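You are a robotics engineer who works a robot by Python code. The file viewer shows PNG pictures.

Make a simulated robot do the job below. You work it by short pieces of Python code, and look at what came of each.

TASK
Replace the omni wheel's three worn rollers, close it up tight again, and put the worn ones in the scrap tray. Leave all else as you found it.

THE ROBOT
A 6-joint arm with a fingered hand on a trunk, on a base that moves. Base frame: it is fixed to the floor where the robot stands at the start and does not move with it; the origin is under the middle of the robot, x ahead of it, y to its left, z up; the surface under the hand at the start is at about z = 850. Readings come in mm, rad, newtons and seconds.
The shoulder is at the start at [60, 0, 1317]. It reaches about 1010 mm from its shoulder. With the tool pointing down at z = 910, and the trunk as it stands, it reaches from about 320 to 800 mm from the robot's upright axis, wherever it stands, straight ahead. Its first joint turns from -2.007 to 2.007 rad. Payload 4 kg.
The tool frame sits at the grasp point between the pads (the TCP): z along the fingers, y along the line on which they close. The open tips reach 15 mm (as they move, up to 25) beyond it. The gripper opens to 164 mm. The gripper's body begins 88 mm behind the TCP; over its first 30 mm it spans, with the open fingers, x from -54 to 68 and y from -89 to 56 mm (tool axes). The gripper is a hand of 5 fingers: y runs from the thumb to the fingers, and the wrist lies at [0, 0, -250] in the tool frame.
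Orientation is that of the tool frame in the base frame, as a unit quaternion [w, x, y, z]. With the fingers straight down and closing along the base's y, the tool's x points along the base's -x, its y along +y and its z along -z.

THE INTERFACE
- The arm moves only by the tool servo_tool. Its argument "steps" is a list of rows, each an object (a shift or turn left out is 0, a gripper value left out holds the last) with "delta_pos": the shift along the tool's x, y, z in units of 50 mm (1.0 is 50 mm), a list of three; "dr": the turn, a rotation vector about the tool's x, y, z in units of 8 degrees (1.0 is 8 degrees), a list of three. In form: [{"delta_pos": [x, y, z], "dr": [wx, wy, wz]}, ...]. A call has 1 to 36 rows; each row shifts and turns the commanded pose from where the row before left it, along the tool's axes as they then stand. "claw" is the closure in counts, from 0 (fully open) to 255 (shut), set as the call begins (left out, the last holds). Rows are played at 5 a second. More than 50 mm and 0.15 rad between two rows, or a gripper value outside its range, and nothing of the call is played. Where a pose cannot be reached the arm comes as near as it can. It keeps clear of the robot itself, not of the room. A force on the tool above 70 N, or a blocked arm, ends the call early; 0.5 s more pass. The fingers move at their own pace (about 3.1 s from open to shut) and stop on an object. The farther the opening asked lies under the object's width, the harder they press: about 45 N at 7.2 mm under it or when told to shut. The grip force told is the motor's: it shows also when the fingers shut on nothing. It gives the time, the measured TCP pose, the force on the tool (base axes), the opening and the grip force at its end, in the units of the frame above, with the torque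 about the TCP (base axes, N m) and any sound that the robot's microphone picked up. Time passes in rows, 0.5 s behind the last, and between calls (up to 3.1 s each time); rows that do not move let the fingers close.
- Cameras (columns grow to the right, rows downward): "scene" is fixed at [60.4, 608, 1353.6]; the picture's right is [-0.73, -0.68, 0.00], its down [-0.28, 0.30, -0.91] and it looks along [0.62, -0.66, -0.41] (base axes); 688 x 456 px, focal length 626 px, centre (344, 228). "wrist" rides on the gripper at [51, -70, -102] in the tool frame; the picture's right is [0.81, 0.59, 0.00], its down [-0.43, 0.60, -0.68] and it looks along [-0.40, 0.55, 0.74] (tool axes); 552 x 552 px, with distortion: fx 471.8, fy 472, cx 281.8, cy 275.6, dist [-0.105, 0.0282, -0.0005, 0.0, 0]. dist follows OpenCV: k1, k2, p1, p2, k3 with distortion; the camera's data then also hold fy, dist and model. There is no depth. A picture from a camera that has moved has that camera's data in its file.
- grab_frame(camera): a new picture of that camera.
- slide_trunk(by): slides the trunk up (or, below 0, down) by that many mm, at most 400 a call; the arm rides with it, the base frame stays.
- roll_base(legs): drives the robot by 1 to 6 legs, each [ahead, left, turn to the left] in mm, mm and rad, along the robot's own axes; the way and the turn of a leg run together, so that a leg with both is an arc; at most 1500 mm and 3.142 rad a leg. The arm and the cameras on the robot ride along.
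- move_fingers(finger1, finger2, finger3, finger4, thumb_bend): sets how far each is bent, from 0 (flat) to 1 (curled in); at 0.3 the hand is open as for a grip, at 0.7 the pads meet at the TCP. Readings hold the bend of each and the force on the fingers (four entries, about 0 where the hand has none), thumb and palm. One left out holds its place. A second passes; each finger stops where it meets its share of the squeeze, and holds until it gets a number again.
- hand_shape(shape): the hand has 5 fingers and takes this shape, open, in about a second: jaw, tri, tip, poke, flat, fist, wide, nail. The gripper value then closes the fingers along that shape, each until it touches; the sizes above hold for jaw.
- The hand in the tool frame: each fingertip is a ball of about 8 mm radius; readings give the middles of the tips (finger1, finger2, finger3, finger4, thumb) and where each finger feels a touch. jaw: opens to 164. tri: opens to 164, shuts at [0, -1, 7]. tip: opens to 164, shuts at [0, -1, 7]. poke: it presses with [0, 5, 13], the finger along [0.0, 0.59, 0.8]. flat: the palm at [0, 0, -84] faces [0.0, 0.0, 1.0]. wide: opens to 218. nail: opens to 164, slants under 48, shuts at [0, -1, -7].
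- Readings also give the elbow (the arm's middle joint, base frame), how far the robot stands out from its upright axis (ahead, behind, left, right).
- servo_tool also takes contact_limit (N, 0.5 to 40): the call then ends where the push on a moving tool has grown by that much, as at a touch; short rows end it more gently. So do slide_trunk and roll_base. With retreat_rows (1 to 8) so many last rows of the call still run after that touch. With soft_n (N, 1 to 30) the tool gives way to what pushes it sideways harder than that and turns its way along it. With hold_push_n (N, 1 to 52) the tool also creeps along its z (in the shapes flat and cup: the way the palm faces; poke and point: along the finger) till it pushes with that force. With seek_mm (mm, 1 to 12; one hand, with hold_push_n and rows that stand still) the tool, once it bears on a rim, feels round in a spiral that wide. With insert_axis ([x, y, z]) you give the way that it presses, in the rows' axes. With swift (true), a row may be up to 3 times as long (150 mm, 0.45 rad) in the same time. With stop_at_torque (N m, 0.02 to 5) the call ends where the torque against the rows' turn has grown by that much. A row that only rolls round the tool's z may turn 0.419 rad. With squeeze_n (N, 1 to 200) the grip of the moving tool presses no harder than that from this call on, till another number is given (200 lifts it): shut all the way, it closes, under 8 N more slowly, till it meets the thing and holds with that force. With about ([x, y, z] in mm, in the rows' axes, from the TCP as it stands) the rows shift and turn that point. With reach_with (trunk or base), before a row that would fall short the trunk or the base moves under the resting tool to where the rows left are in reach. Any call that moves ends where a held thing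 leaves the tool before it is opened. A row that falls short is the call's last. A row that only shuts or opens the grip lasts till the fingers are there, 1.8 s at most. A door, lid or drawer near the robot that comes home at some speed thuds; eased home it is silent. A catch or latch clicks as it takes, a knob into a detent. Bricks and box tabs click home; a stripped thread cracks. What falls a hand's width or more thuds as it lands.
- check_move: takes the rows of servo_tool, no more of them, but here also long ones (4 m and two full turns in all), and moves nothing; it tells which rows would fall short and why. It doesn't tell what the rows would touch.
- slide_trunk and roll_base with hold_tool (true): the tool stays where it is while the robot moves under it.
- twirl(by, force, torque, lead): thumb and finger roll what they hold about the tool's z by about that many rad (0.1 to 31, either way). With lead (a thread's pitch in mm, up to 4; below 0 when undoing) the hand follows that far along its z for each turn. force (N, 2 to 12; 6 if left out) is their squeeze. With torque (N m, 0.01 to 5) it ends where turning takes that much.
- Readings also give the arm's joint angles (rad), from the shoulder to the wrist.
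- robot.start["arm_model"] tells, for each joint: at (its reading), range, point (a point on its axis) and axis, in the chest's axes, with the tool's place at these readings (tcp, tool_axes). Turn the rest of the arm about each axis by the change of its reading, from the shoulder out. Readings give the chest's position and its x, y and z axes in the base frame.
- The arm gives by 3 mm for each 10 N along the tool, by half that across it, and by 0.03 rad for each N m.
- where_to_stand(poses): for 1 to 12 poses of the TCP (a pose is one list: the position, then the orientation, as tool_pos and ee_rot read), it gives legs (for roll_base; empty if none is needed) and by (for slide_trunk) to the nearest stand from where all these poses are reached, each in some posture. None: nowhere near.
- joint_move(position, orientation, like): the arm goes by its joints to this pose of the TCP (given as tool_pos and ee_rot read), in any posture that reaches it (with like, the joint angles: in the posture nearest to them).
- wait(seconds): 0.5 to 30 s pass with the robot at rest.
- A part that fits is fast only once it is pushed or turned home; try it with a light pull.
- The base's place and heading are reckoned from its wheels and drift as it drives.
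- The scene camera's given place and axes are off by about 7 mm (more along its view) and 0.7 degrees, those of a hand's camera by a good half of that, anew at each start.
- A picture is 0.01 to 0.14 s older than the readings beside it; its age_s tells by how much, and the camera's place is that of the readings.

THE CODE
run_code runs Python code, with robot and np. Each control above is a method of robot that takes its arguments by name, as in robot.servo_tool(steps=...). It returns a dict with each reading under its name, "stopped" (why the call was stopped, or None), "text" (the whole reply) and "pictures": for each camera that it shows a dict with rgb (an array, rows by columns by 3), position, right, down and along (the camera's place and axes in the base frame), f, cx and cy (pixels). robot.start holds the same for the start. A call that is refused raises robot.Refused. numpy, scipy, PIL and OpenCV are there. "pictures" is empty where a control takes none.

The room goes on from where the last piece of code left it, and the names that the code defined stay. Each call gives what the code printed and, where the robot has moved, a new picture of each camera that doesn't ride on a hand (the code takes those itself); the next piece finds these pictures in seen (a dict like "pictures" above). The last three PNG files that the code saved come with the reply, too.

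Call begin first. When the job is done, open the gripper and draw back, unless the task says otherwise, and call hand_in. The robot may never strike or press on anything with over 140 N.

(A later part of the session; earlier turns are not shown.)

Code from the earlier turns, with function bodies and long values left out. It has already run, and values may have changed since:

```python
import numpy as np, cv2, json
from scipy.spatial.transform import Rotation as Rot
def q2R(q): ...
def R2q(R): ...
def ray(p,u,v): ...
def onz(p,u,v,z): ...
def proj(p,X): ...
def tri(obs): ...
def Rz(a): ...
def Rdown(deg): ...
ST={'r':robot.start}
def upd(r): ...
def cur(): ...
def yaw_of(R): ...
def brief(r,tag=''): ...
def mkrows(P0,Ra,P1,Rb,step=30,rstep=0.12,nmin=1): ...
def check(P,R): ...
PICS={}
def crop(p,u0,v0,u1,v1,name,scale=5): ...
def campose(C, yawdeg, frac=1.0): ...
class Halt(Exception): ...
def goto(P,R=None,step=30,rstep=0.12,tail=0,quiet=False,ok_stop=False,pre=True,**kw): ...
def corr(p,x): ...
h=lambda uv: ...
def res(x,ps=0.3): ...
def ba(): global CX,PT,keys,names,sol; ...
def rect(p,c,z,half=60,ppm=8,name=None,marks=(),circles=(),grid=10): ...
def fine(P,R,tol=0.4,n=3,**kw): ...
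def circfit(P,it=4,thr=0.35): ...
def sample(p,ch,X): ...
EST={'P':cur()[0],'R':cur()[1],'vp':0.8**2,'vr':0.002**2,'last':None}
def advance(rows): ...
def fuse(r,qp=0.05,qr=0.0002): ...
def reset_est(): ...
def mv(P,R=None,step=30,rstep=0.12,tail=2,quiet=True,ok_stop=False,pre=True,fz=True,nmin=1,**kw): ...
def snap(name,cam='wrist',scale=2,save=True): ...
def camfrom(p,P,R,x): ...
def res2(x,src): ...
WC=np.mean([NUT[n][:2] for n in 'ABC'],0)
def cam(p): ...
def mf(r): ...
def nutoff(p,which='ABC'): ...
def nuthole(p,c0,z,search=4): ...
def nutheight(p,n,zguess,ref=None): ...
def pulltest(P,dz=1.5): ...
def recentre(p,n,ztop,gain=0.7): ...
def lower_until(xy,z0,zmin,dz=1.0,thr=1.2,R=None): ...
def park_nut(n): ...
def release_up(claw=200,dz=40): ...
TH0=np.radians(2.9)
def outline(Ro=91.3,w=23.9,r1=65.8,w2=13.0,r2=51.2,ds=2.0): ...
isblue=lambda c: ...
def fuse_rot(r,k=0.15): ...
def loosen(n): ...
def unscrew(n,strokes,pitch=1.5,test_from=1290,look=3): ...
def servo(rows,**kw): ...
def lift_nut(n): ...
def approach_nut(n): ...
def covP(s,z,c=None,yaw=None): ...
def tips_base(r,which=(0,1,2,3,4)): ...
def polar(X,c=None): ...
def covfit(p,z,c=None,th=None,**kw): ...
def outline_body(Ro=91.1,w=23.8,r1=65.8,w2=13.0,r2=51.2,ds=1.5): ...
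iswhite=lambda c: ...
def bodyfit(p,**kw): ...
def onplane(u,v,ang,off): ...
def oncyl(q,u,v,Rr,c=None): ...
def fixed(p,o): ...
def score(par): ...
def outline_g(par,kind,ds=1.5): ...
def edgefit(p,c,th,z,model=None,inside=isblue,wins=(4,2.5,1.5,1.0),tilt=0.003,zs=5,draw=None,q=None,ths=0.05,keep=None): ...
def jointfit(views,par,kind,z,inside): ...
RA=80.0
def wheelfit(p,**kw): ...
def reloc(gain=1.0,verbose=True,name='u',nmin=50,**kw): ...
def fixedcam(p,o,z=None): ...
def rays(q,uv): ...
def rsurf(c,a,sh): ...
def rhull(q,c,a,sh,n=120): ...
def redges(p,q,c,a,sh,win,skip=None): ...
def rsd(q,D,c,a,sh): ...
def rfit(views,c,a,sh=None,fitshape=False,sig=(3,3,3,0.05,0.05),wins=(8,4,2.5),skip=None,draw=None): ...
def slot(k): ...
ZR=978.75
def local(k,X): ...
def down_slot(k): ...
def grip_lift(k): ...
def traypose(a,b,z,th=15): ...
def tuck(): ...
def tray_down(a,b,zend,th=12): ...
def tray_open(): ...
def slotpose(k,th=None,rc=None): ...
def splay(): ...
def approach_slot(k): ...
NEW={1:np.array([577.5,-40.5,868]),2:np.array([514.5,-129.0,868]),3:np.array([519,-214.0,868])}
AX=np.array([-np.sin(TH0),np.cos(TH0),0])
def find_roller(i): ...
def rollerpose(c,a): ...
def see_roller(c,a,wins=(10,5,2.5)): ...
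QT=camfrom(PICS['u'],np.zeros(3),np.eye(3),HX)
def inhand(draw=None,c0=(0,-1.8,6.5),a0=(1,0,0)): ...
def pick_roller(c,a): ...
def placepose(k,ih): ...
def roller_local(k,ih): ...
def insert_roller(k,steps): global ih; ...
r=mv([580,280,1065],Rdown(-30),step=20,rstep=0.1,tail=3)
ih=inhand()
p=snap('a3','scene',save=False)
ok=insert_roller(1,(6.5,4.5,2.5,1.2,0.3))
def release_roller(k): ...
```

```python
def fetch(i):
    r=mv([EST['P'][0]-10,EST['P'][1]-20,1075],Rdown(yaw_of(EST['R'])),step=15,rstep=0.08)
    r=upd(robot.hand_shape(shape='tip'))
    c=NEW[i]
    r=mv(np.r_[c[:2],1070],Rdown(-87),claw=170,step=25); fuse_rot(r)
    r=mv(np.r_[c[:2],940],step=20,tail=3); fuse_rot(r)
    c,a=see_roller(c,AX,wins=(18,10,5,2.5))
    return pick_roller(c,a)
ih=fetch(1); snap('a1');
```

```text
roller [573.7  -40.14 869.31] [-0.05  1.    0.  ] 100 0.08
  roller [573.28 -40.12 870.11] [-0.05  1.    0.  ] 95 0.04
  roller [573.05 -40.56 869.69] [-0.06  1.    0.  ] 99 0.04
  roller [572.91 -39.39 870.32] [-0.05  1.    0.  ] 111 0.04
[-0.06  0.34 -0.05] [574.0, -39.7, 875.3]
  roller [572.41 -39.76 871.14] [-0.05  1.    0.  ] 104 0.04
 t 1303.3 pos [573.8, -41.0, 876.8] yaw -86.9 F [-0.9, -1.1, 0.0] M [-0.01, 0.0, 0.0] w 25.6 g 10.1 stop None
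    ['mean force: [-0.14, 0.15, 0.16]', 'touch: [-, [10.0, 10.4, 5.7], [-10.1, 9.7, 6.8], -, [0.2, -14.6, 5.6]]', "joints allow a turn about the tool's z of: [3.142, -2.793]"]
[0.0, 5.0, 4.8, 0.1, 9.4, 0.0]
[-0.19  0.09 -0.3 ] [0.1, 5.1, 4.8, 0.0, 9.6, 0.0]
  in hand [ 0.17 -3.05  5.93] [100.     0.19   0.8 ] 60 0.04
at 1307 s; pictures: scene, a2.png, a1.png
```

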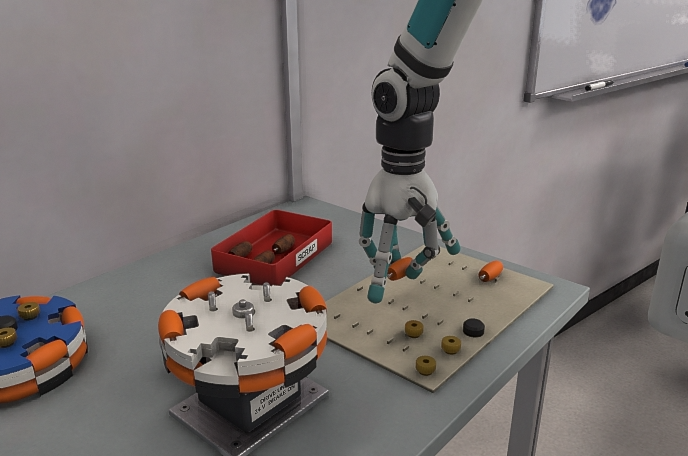

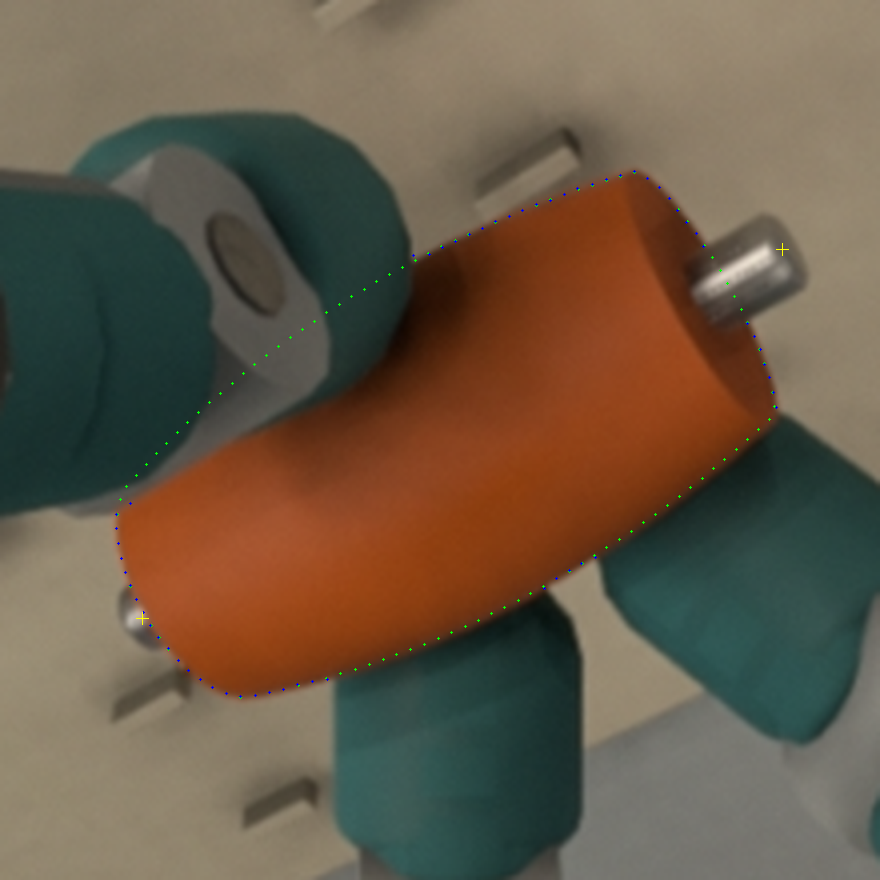

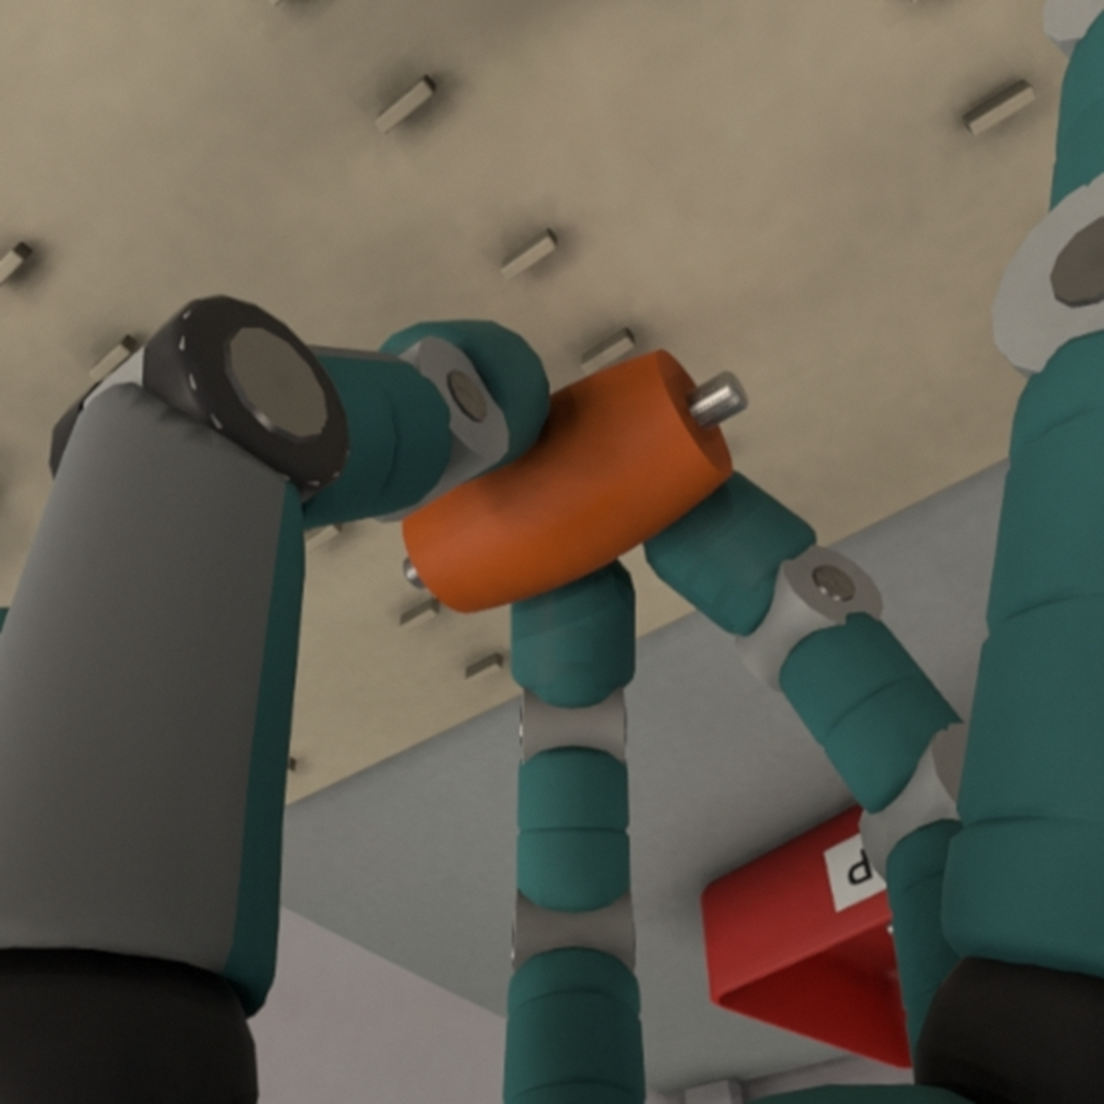

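```python
THK={5:21,1:20,2:21}
def insert_roller(k,steps):
    global ih
    for dz in steps:
        P,R=placepose(k,ih); r=mv(P+[0,0,dz],R,step=4 if dz<20 else 15,rstep=0.08,tail=3,fz=False); f=mf(r)
        o=reloc(verbose=False,gain=1.0 if dz>9 else 0.8); p=PICS['u']; m=rfit([(p,QT)],ih['c'],ih['a'],wins=(4,2.5),sig=(1,0.7,0.7,0.02,0.02))
        if m['n']<30: raise Halt('roller lost')
        if dz>14: ih=dict(m,c=(ih['c']+m['c'])/2,a=(ih['a']+m['a'])/np.linalg.norm(ih['a']+m['a']))
        print(dz,'F',f,r['finger forces'],'roller',*roller_local(k,ih),'ih',m['c'],m['n'],m['med'],'fit',o and (o['n'],o['med']))
        if np.linalg.norm(f-[0,0,-0.4])>2.5: print('CONTACT'); return False
    return True
r=mv(np.r_[EST['P'][:2],1065],step=20)
r=mv([530,290,1065],Rdown(25),step=20,rstep=0.1,tail=3); fuse_rot(r); reloc(); ih=inhand()
ok=insert_roller(2,(45,25,15,15,10,7,4.5,2.5,1.2,0.3)); print(ok)
snap('a1'); p=snap('a3','scene',save=False); crop(p,120,230,320,420,'a3',5);
```

```text
reloc [ 2.08 -1.06 -1.03] yaw 0.21 [ 0.02 -0.06] 148 0.1
  in hand [ 0.48 -3.01  5.6 ] [99.99 -0.53  0.98] 48 0.03
45 F [-0.06  0.07 -0.73] [0.1, 5.6, 4.6, 0.0, 10.0, 0.0] roller [-2.21 -1.03 45.38] [0.15 0.01] ih [ 0.52 -3.11  5.69] 58 0.03 fit (161, 0.16)
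25 F [ 0.11  0.3  -0.49] [0.0, 5.6, 4.8, 0.0, 10.0, 0.1] roller [ 0.16  0.5  24.34] [0.17 0.09] ih [ 0.52 -3.1   5.7 ] 58 0.03 fit (128, 0.15)
15 F [-0.17  0.19 -0.08] [0.0, 5.6, 4.7, 0.1, 10.1, 0.0] roller [ 0.18  0.05 15.89] [-0.13  0.11] ih [ 0.49 -3.12  5.68] 56 0.03 fit (103, 0.15)
15 F [ 0.05 -0.11 -0.6 ] [0.0, 4.8, 5.7, 0.0, 9.9, 0.0] roller [ 0.27 -0.14 15.19] [0.53 0.27] ih [ 0.05 -3.08  5.61] 56 0.04 fit (104, 0.12)
10 F [-0.08  0.05 -0.13] [0.0, 4.7, 5.3, 0.1, 9.6, 0.1] roller [-0.59 -0.31  9.46] [ 0.31 -0.  ] ih [ 0.39 -3.05  5.61] 58 0.04 fit (99, 0.17)
7 F [ 0.4   0.01 -0.49] [0.0, 5.0, 5.1, 0.1, 9.9, 0.1] roller [0.25 0.31 7.09] [-0.03  0.  ] ih [ 0.24 -3.01  5.73] 58 0.07 fit (106, 0.2)
4.5 F [-0.09  0.18 -0.43] [0.1, 5.2, 5.1, 0.1, 10.0, 0.0] roller [-0.39 -0.34  4.21] [-0.03  0.01] ih [ 0.14 -3.    5.84] 57 0.09 fit (103, 0.17)
2.5 F [ 0.16 -0.2  -0.49] [0.0, 5.3, 5.1, 0.0, 10.0, 0.0] roller [-0.08  0.29  2.34] [-0.03  0.01] ih [ 0.28 -3.07  5.71] 49 0.05 fit (104, 0.14)
1.2 F [ 0.14  0.19 -0.56] [0.1, 5.4, 5.5, 0.1, 10.4, 0.0] roller [ 0.03 -0.08  1.06] [-0.02  0.  ] ih [ 0.17 -3.12  6.01] 53 0.1 fit (104, 0.17)
0.3 F [ 0.18  0.14 -0.31] [0.0, 5.0, 5.4, 0.1, 10.0, 0.0] roller [ 0.02 -0.06  0.87] [-0.02  0.  ] ih [ 0.17 -3.08  6.02] 53 0.1 fit (104, 0.15)
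True
at 1324 s; pictures: scene, a1.png, a3.png
```

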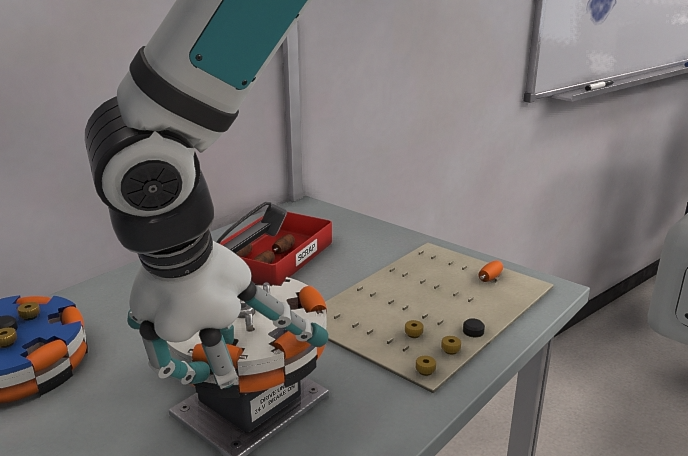

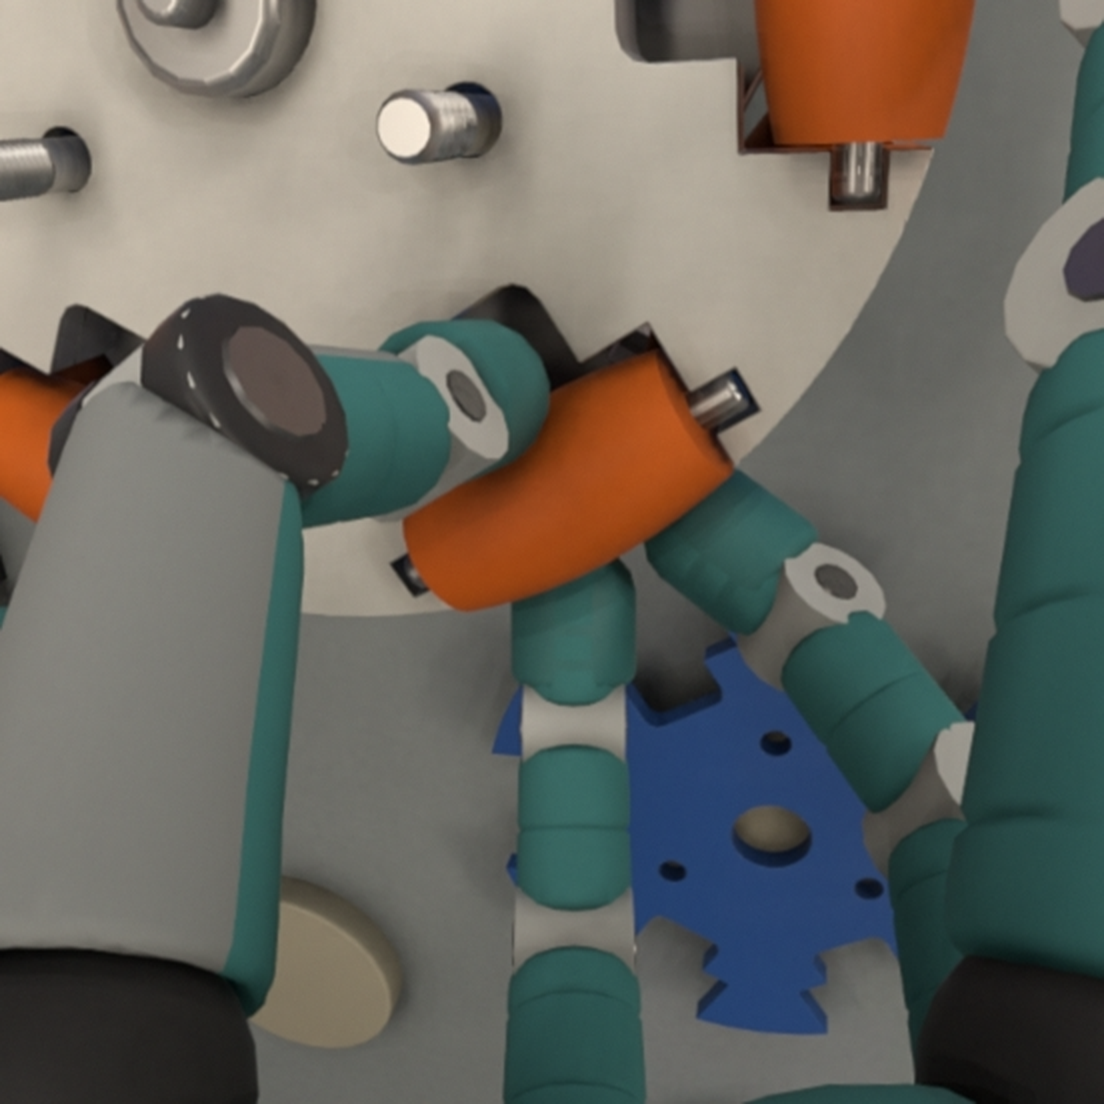

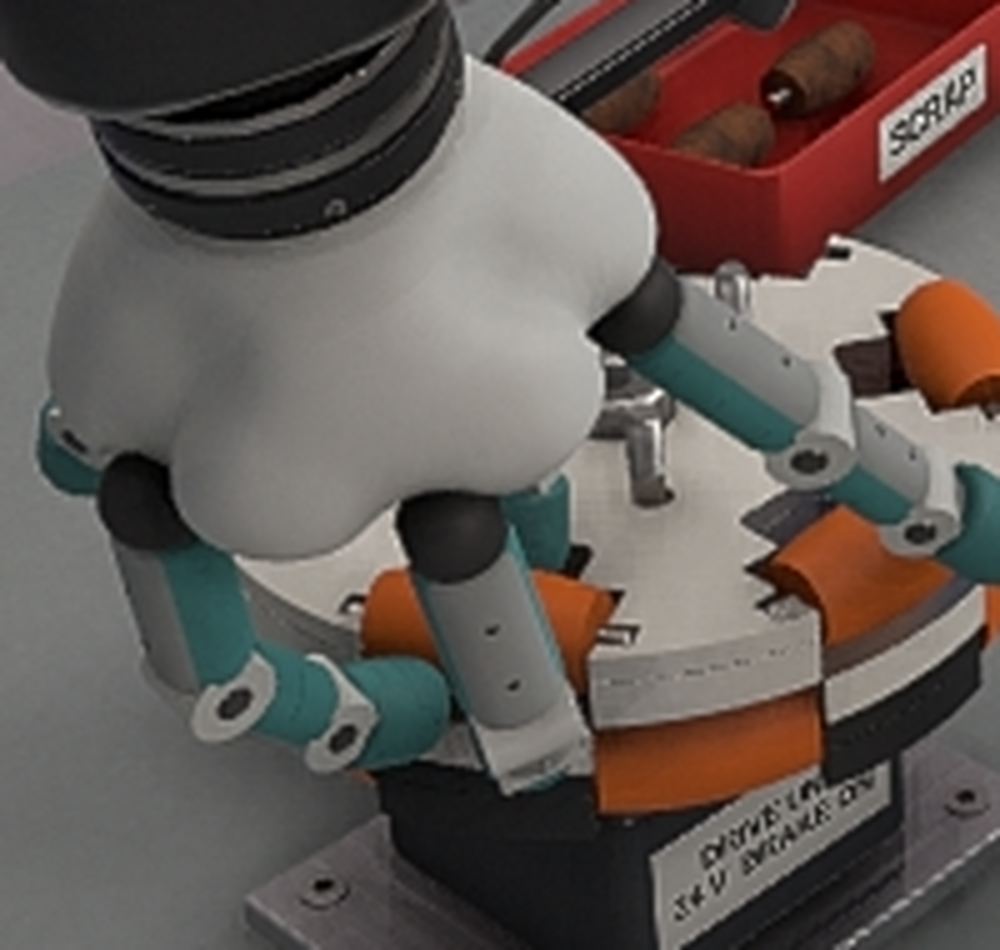

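```python
release_roller(2); snap('a3')
NEW[3]=np.array([518.,-213.5,868.5])
ih=fetch(3); snap('a1');
```

```text
[0.2, -0.6, 0.8] [0.0, 0.0, 0.0, 0.0, 0.0, 0.0] [[97.1, -32.5, 1.5], [15.8, 21.3, 6.2], [-15.2, 21.3, 5.8], [-94.9, -31.4, 3.1], [0.1, -26.7, 5.5]]
4 [ 0.08 -0.01  0.  ] [0.0, 0.0, 0.0, 0.0, 0.0, 0.1]
10 [-0.51 -0.05  0.56] [0.0, 0.0, 0.0, 0.0, 0.0, 0.1]
22 [ 0.17 -0.15  0.27] [0.0, 0.0, 0.1, 0.1, 0.0, 0.1]
reloc [ 1.03 -1.34  0.43] yaw -0.04 [-0.02 -0.04] 157 0.11
seated [ 0.18 -0.27 -0.07] [0.14 0.15] 93 0.09
  roller [ 519.02 -213.31  870.2 ] [-0.05  1.    0.  ] 103 0.07
  roller [ 518.4  -212.7   869.95] [-0.05  1.    0.  ] 94 0.05
  roller [ 519.47 -211.26  869.61] [-0.05  1.    0.01] 104 0.04
  roller [ 519.17 -212.1   868.89] [-0.05  1.    0.01] 109 0.03
[-0.05 -0.09 -0.07] [521.7, -214.0, 876.9]
  roller [ 518.7  -212.13  869.42] [-0.05  1.    0.  ] 95 0.04
 t 1350.5 pos [521.1, -213.5, 876.2] yaw -87.4 F [0.1, -0.6, 0.1] M [0.01, -0.01, 0.01] w 24.8 g 10.5 stop None
    ['mean force: [0.0, -0.02, 0.07]', 'touch: [-, [10.2, 9.9, 7.4], [-10.2, 10.0, 6.6], -, [-0.1, -15.2, 5.5]]', "joints allow a turn about the tool's z of: [3.491, -2.443]"]
[0.0, 5.7, 4.8, 0.1, 10.0, 0.0]
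[-0.28 -0.18 -0.17] [0.0, 5.5, 4.9, 0.0, 10.0, 0.1]
  in hand [-0.25 -2.7   5.47] [100.    -0.27   0.21] 58 0.05
at 1354 s; pictures: scene, a3.png, a2.png, a1.png
```

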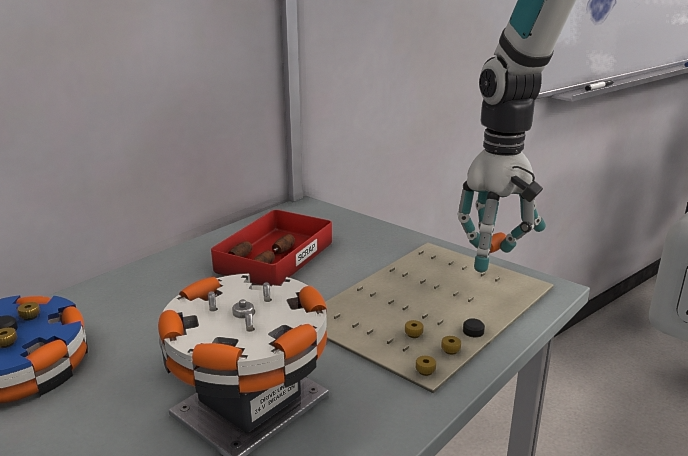

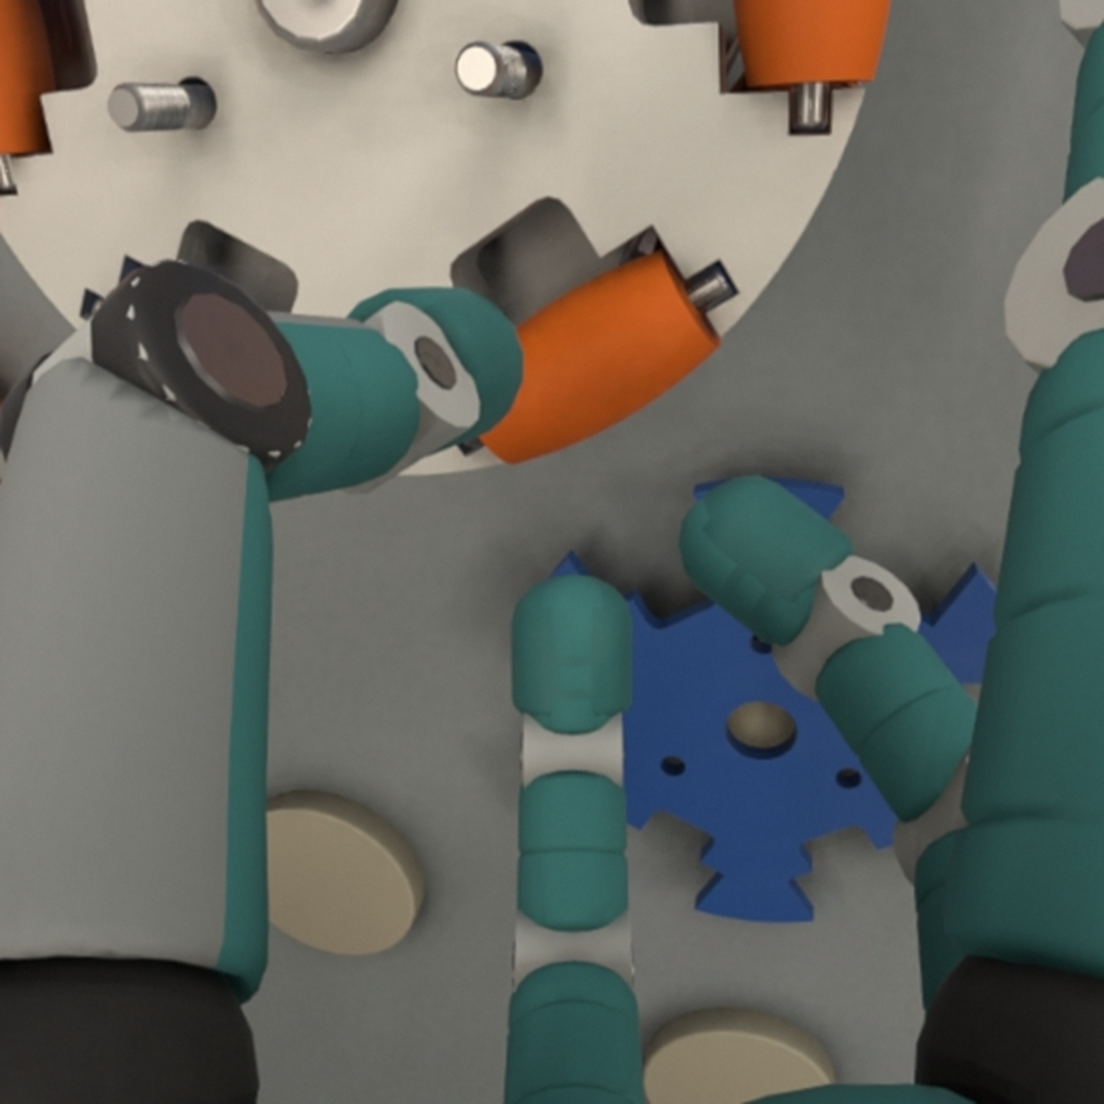

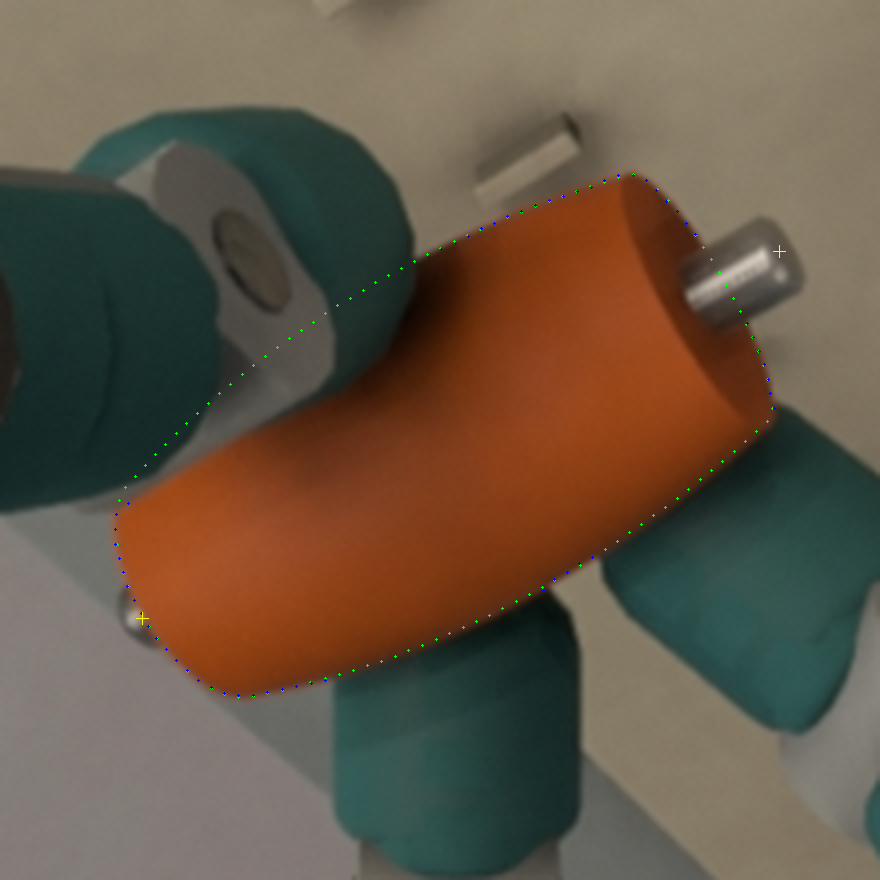

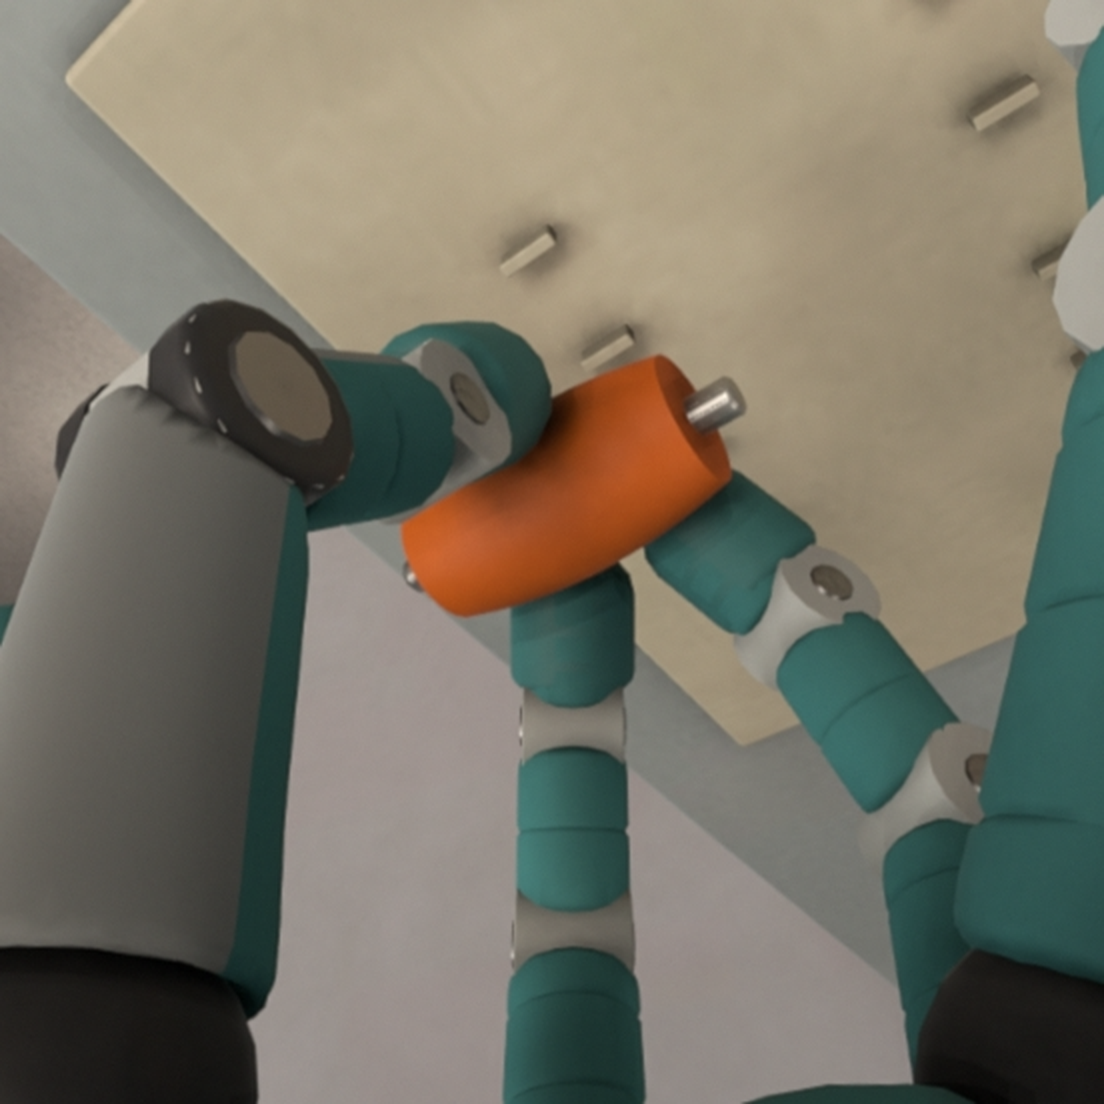

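```python
r=mv(np.r_[EST['P'][:2],1065],step=20)
r=mv([590,200,1065],Rdown(-140),step=20,rstep=0.1,tail=3); fuse_rot(r); reloc(); ih=inhand()
ok=insert_roller(5,(45,25,15,15,10,7,4.5,2.5,1.2,0.4)); print(ok)
snap('a3')
if ok: release_roller(5)
snap('a1');
```

```text
reloc [-0.    2.1  -0.66] yaw -0.02 [0.03 0.03] 171 0.1
  in hand [-0.14 -2.87  5.5 ] [99.98 -0.89  1.53] 58 0.05
45 F [ 0.22 -0.1  -0.68] [0.0, 5.5, 5.2, 0.1, 10.2, 0.1] roller [-0.45 -0.42 45.6 ] [ 0.39 -0.01] ih [-0.37 -2.81  5.39] 57 0.03 fit (149, 0.13)
25 F [ 0.15 -0.36 -0.88] [0.1, 5.6, 5.3, 0.0, 10.4, 0.1] roller [-0.06  0.02 25.41] [0.36 0.1 ] ih [-0.29 -2.91  5.32] 56 0.05 fit (115, 0.13)
15 F [-0.13  0.02 -0.22] [0.1, 5.6, 5.4, 0.0, 10.7, 0.1] roller [ 0.31  0.55 14.77] [-0.06 -0.03] ih [-0.25 -2.95  5.4 ] 55 0.04 fit (89, 0.2)
15 F [-0.05 -0.1  -0.14] [0.1, 5.8, 5.5, 0.0, 10.7, 0.0] roller [ 0.33  0.61 14.88] [-0.01  0.01] ih [-0.24 -2.97  5.37] 55 0.04 fit (90, 0.19)
10 F [ 0.33 -0.2  -0.45] [0.1, 5.7, 5.4, 0.1, 10.7, 0.1] roller [-0.64 -0.72 10.69] [-0.04  0.01] ih [-0.25 -2.96  5.41] 55 0.04 fit (88, 0.2)
7 F [-0.04  0.04 -0.27] [0.0, 5.8, 5.0, 0.0, 10.4, 0.0] roller [-0.62  0.5   7.09] [-0.03  0.01] ih [-0.19 -2.79  5.52] 56 0.06 fit (77, 0.17)
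4.5 F [-0.45  0.26  0.01] [0.0, 5.8, 4.9, 0.0, 10.5, 0.1] roller [0.13 0.25 4.  ] [0.26 0.01] ih [-0.29 -2.68  5.65] 55 0.08 fit (90, 0.21)
2.5 F [ 0.26  0.64 -0.61] [0.0, 5.7, 5.3, 0.0, 10.7, 0.0] roller [-0.02  0.07  2.35] [-0.02  0.01] ih [-0.43 -2.69  5.69] 56 0.09 fit (87, 0.15)
1.2 F [-0.13  0.15 -0.53] [0.1, 5.7, 5.3, 0.0, 10.7, 0.1] roller [-0.  -0.3  1.9] [-0.03  0.01] ih [-0.28 -2.77  5.6 ] 54 0.07 fit (85, 0.15)
0.4 F [-0.2   0.07  0.55] [0.1, 6.7, 5.7, 0.0, 10.9, 0.0] roller [-0.06  0.14  0.53] [-0.01  0.01] ih [-0.37 -2.78  5.49] 48 0.06 fit (85, 0.18)
True
[1.0, -0.5, 0.0] [0.0, 0.0, 0.0, 0.0, 1.2, 0.1] [[89.5, -28.8, 5.2], [15.0, 21.1, 7.4], [-15.1, 20.5, 6.2], [-94.8, -31.1, 2.7], [0.4, -25.4, 6.4]]
4 [ 0.03 -0.03 -0.11] [0.0, 0.0, 0.1, 0.0, 0.0, 0.0]
10 [-0.17  0.01  0.1 ] [0.1, 0.0, 0.0, 0.0, 0.0, 0.0]
22 [-0.03  0.41  0.15] [0.1, 0.1, 0.0, 0.0, 0.1, 0.1]
reloc [-0.52  0.55 -0.19] yaw -0.06 [ 0.02 -0.  ] 157 0.11
seated [ 0.1  -0.16 -0.01] [ 0.2  -0.44] 95 0.08
at 1380 s; pictures: scene, a3.png, a2.png, a1.png
```

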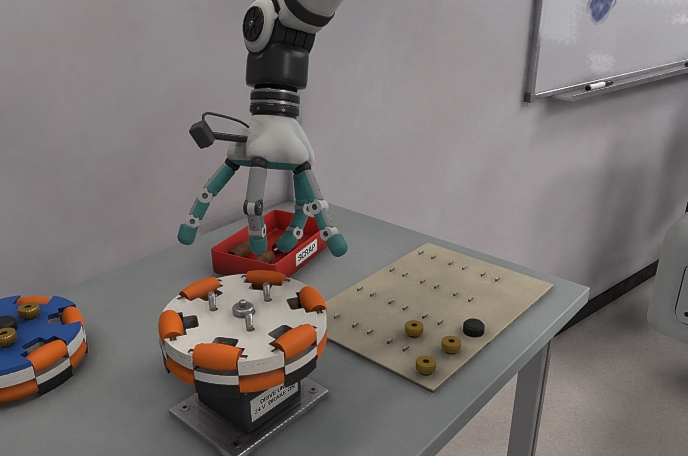

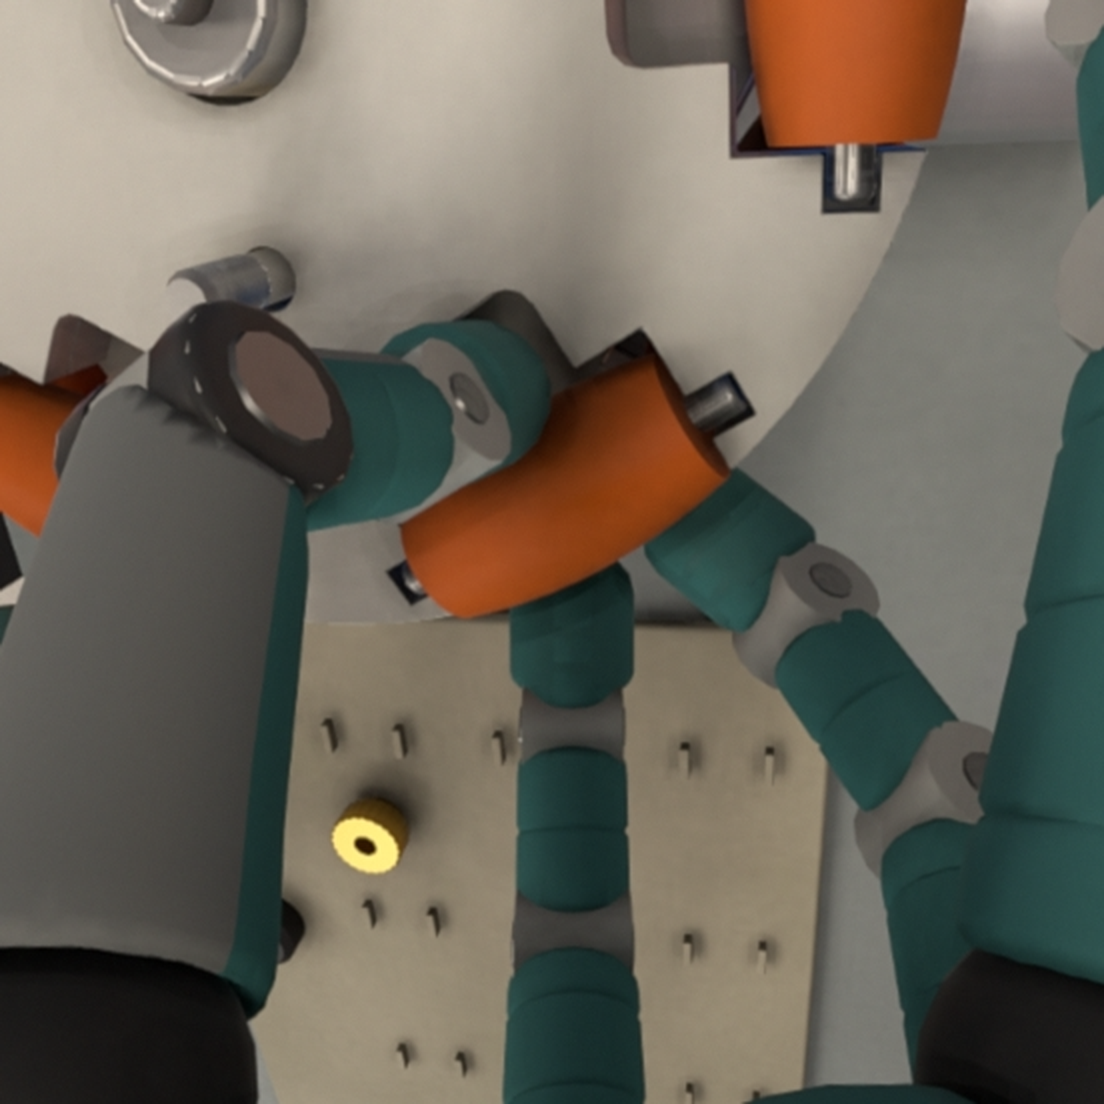

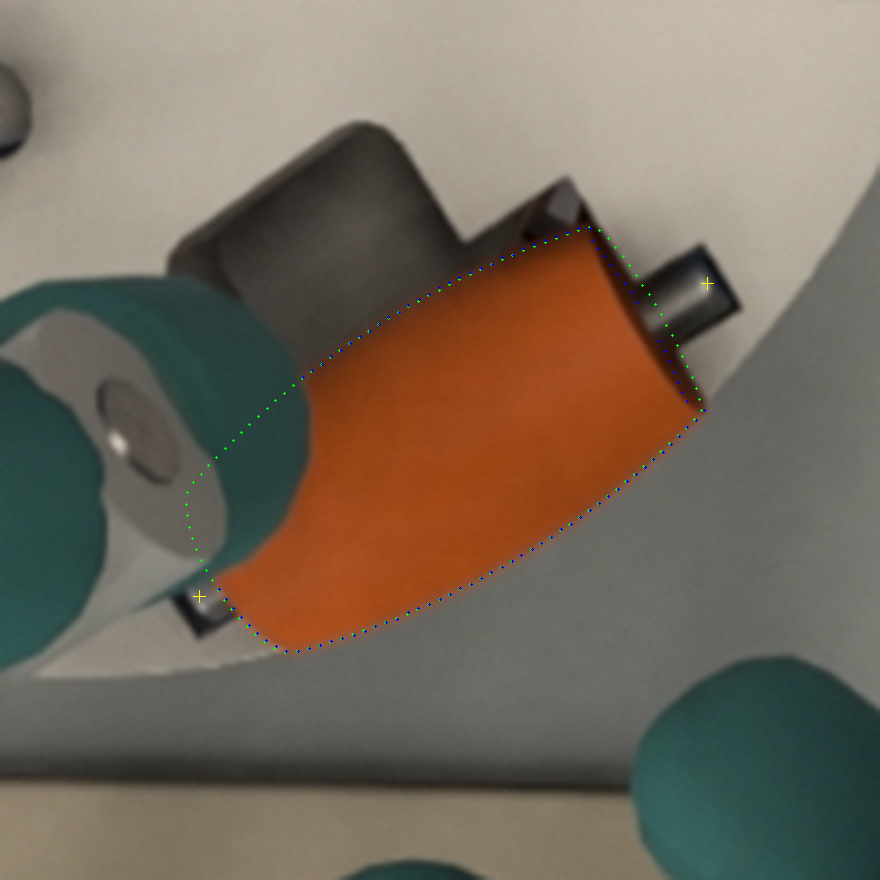

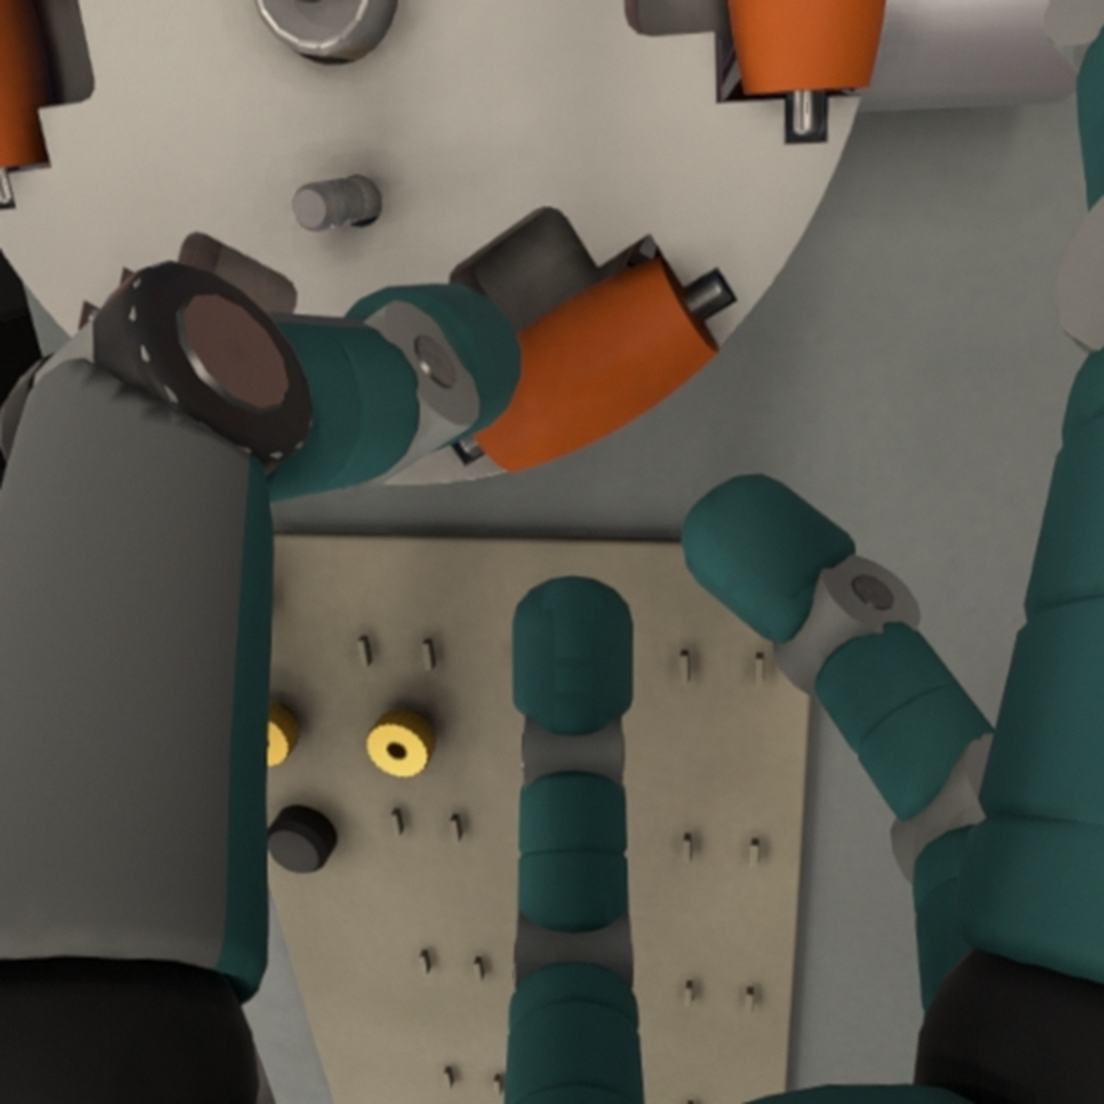

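```python
r=mv([580,220,1100],Rdown(-150),step=15,rstep=0.08)
r=upd(robot.hand_shape(shape='tip'))
r=mv([560,250,1130],Rdown(-170))
P,R=campose([565,245,1215],-180)
r=mv(P,R,tail=4); o=reloc(name='o3'); p=snap('o3'); o=wheelfit(p); q=fixedcam(p,o)
for k in range(6):
    c,er,et=slot(k); c[2]=ZR; f=rfit([(p,q)],c,et,wins=(5,2.5),sig=(2,2,0.5,.05,.01)); print(k,local(k,f['c'])[0]-[RA,0,ZR],np.degrees(f['a']@er).round(2),f['n'],f['med'])
STUD={n:np.r_[WC+36*np.array([np.cos(TH0+np.radians(a)),np.sin(TH0+np.radians(a))]),1000.6] for n,a in (('A',30),('C',150),('B',270))}
rect(p,WC,1000.6,48,11,'a2',circles=[(STUD[n],3.0) for n in 'ABC'],marks=[WC])
r=mv([560,250,1100],Rdown(-170),tail=1)
r=mv([550,240,1045],Rdown(30),tail=4); reloc(); p=snap('o4',save=False)
rect(p,WC,1000.6,48,11,'a3',circles=[(STUD[n],3.0) for n in 'ABC'],marks=[WC]);
```

```text
reloc [-0.51  1.25  0.59] yaw -0.0 [0.14 0.02] 426 0.09
0 [-0.05  0.06  0.06] 0.06 119 0.1
1 [0.2  0.74 0.14] -0.1 120 0.08
2 [ 0.36 -0.05 -0.07] 0.03 120 0.11
3 [ 0.02 -0.12 -0.07] 0.06 119 0.12
4 [-0.01 -0.02 -0.1 ] 0.16 74 0.15
5 [ 0.19  0.1  -0.23] 0.04 119 0.13
Traceback (most recent call last):
  File "code73", line 12, in <module>
    r=mv([550,240,1045],Rdown(30),tail=4); reloc(); p=snap('o4',save=False)
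  File "code17", line 24, in mv
    if not t.startswith('every row'): raise Halt(t)
                                      ^^^^^^^^^^^^^
Halt: would fall short: row 11, 12, 13, 14, 15, 16, 17, 18, 19, 20, 21, 22, 23, 24 (row 11: joint 6 at its end (1 is at the shoulder); short by 2.0 mm and 0.122 rad; another posture of the arm reaches the last pose; with reach_with the robot looks for a place from which the rows are in reach)
fingertips at the last pose, as now bent (base frame): [[472.0, 155.0, 1053.0], [468.0, 278.0, 1037.0], [560.0, 331.0, 1037.0], [665.0, 264.0, 1054.0], [594.0, 163.0, 1037.0]]
at 1389 s; pictures: scene, o3.png, a2.png
```

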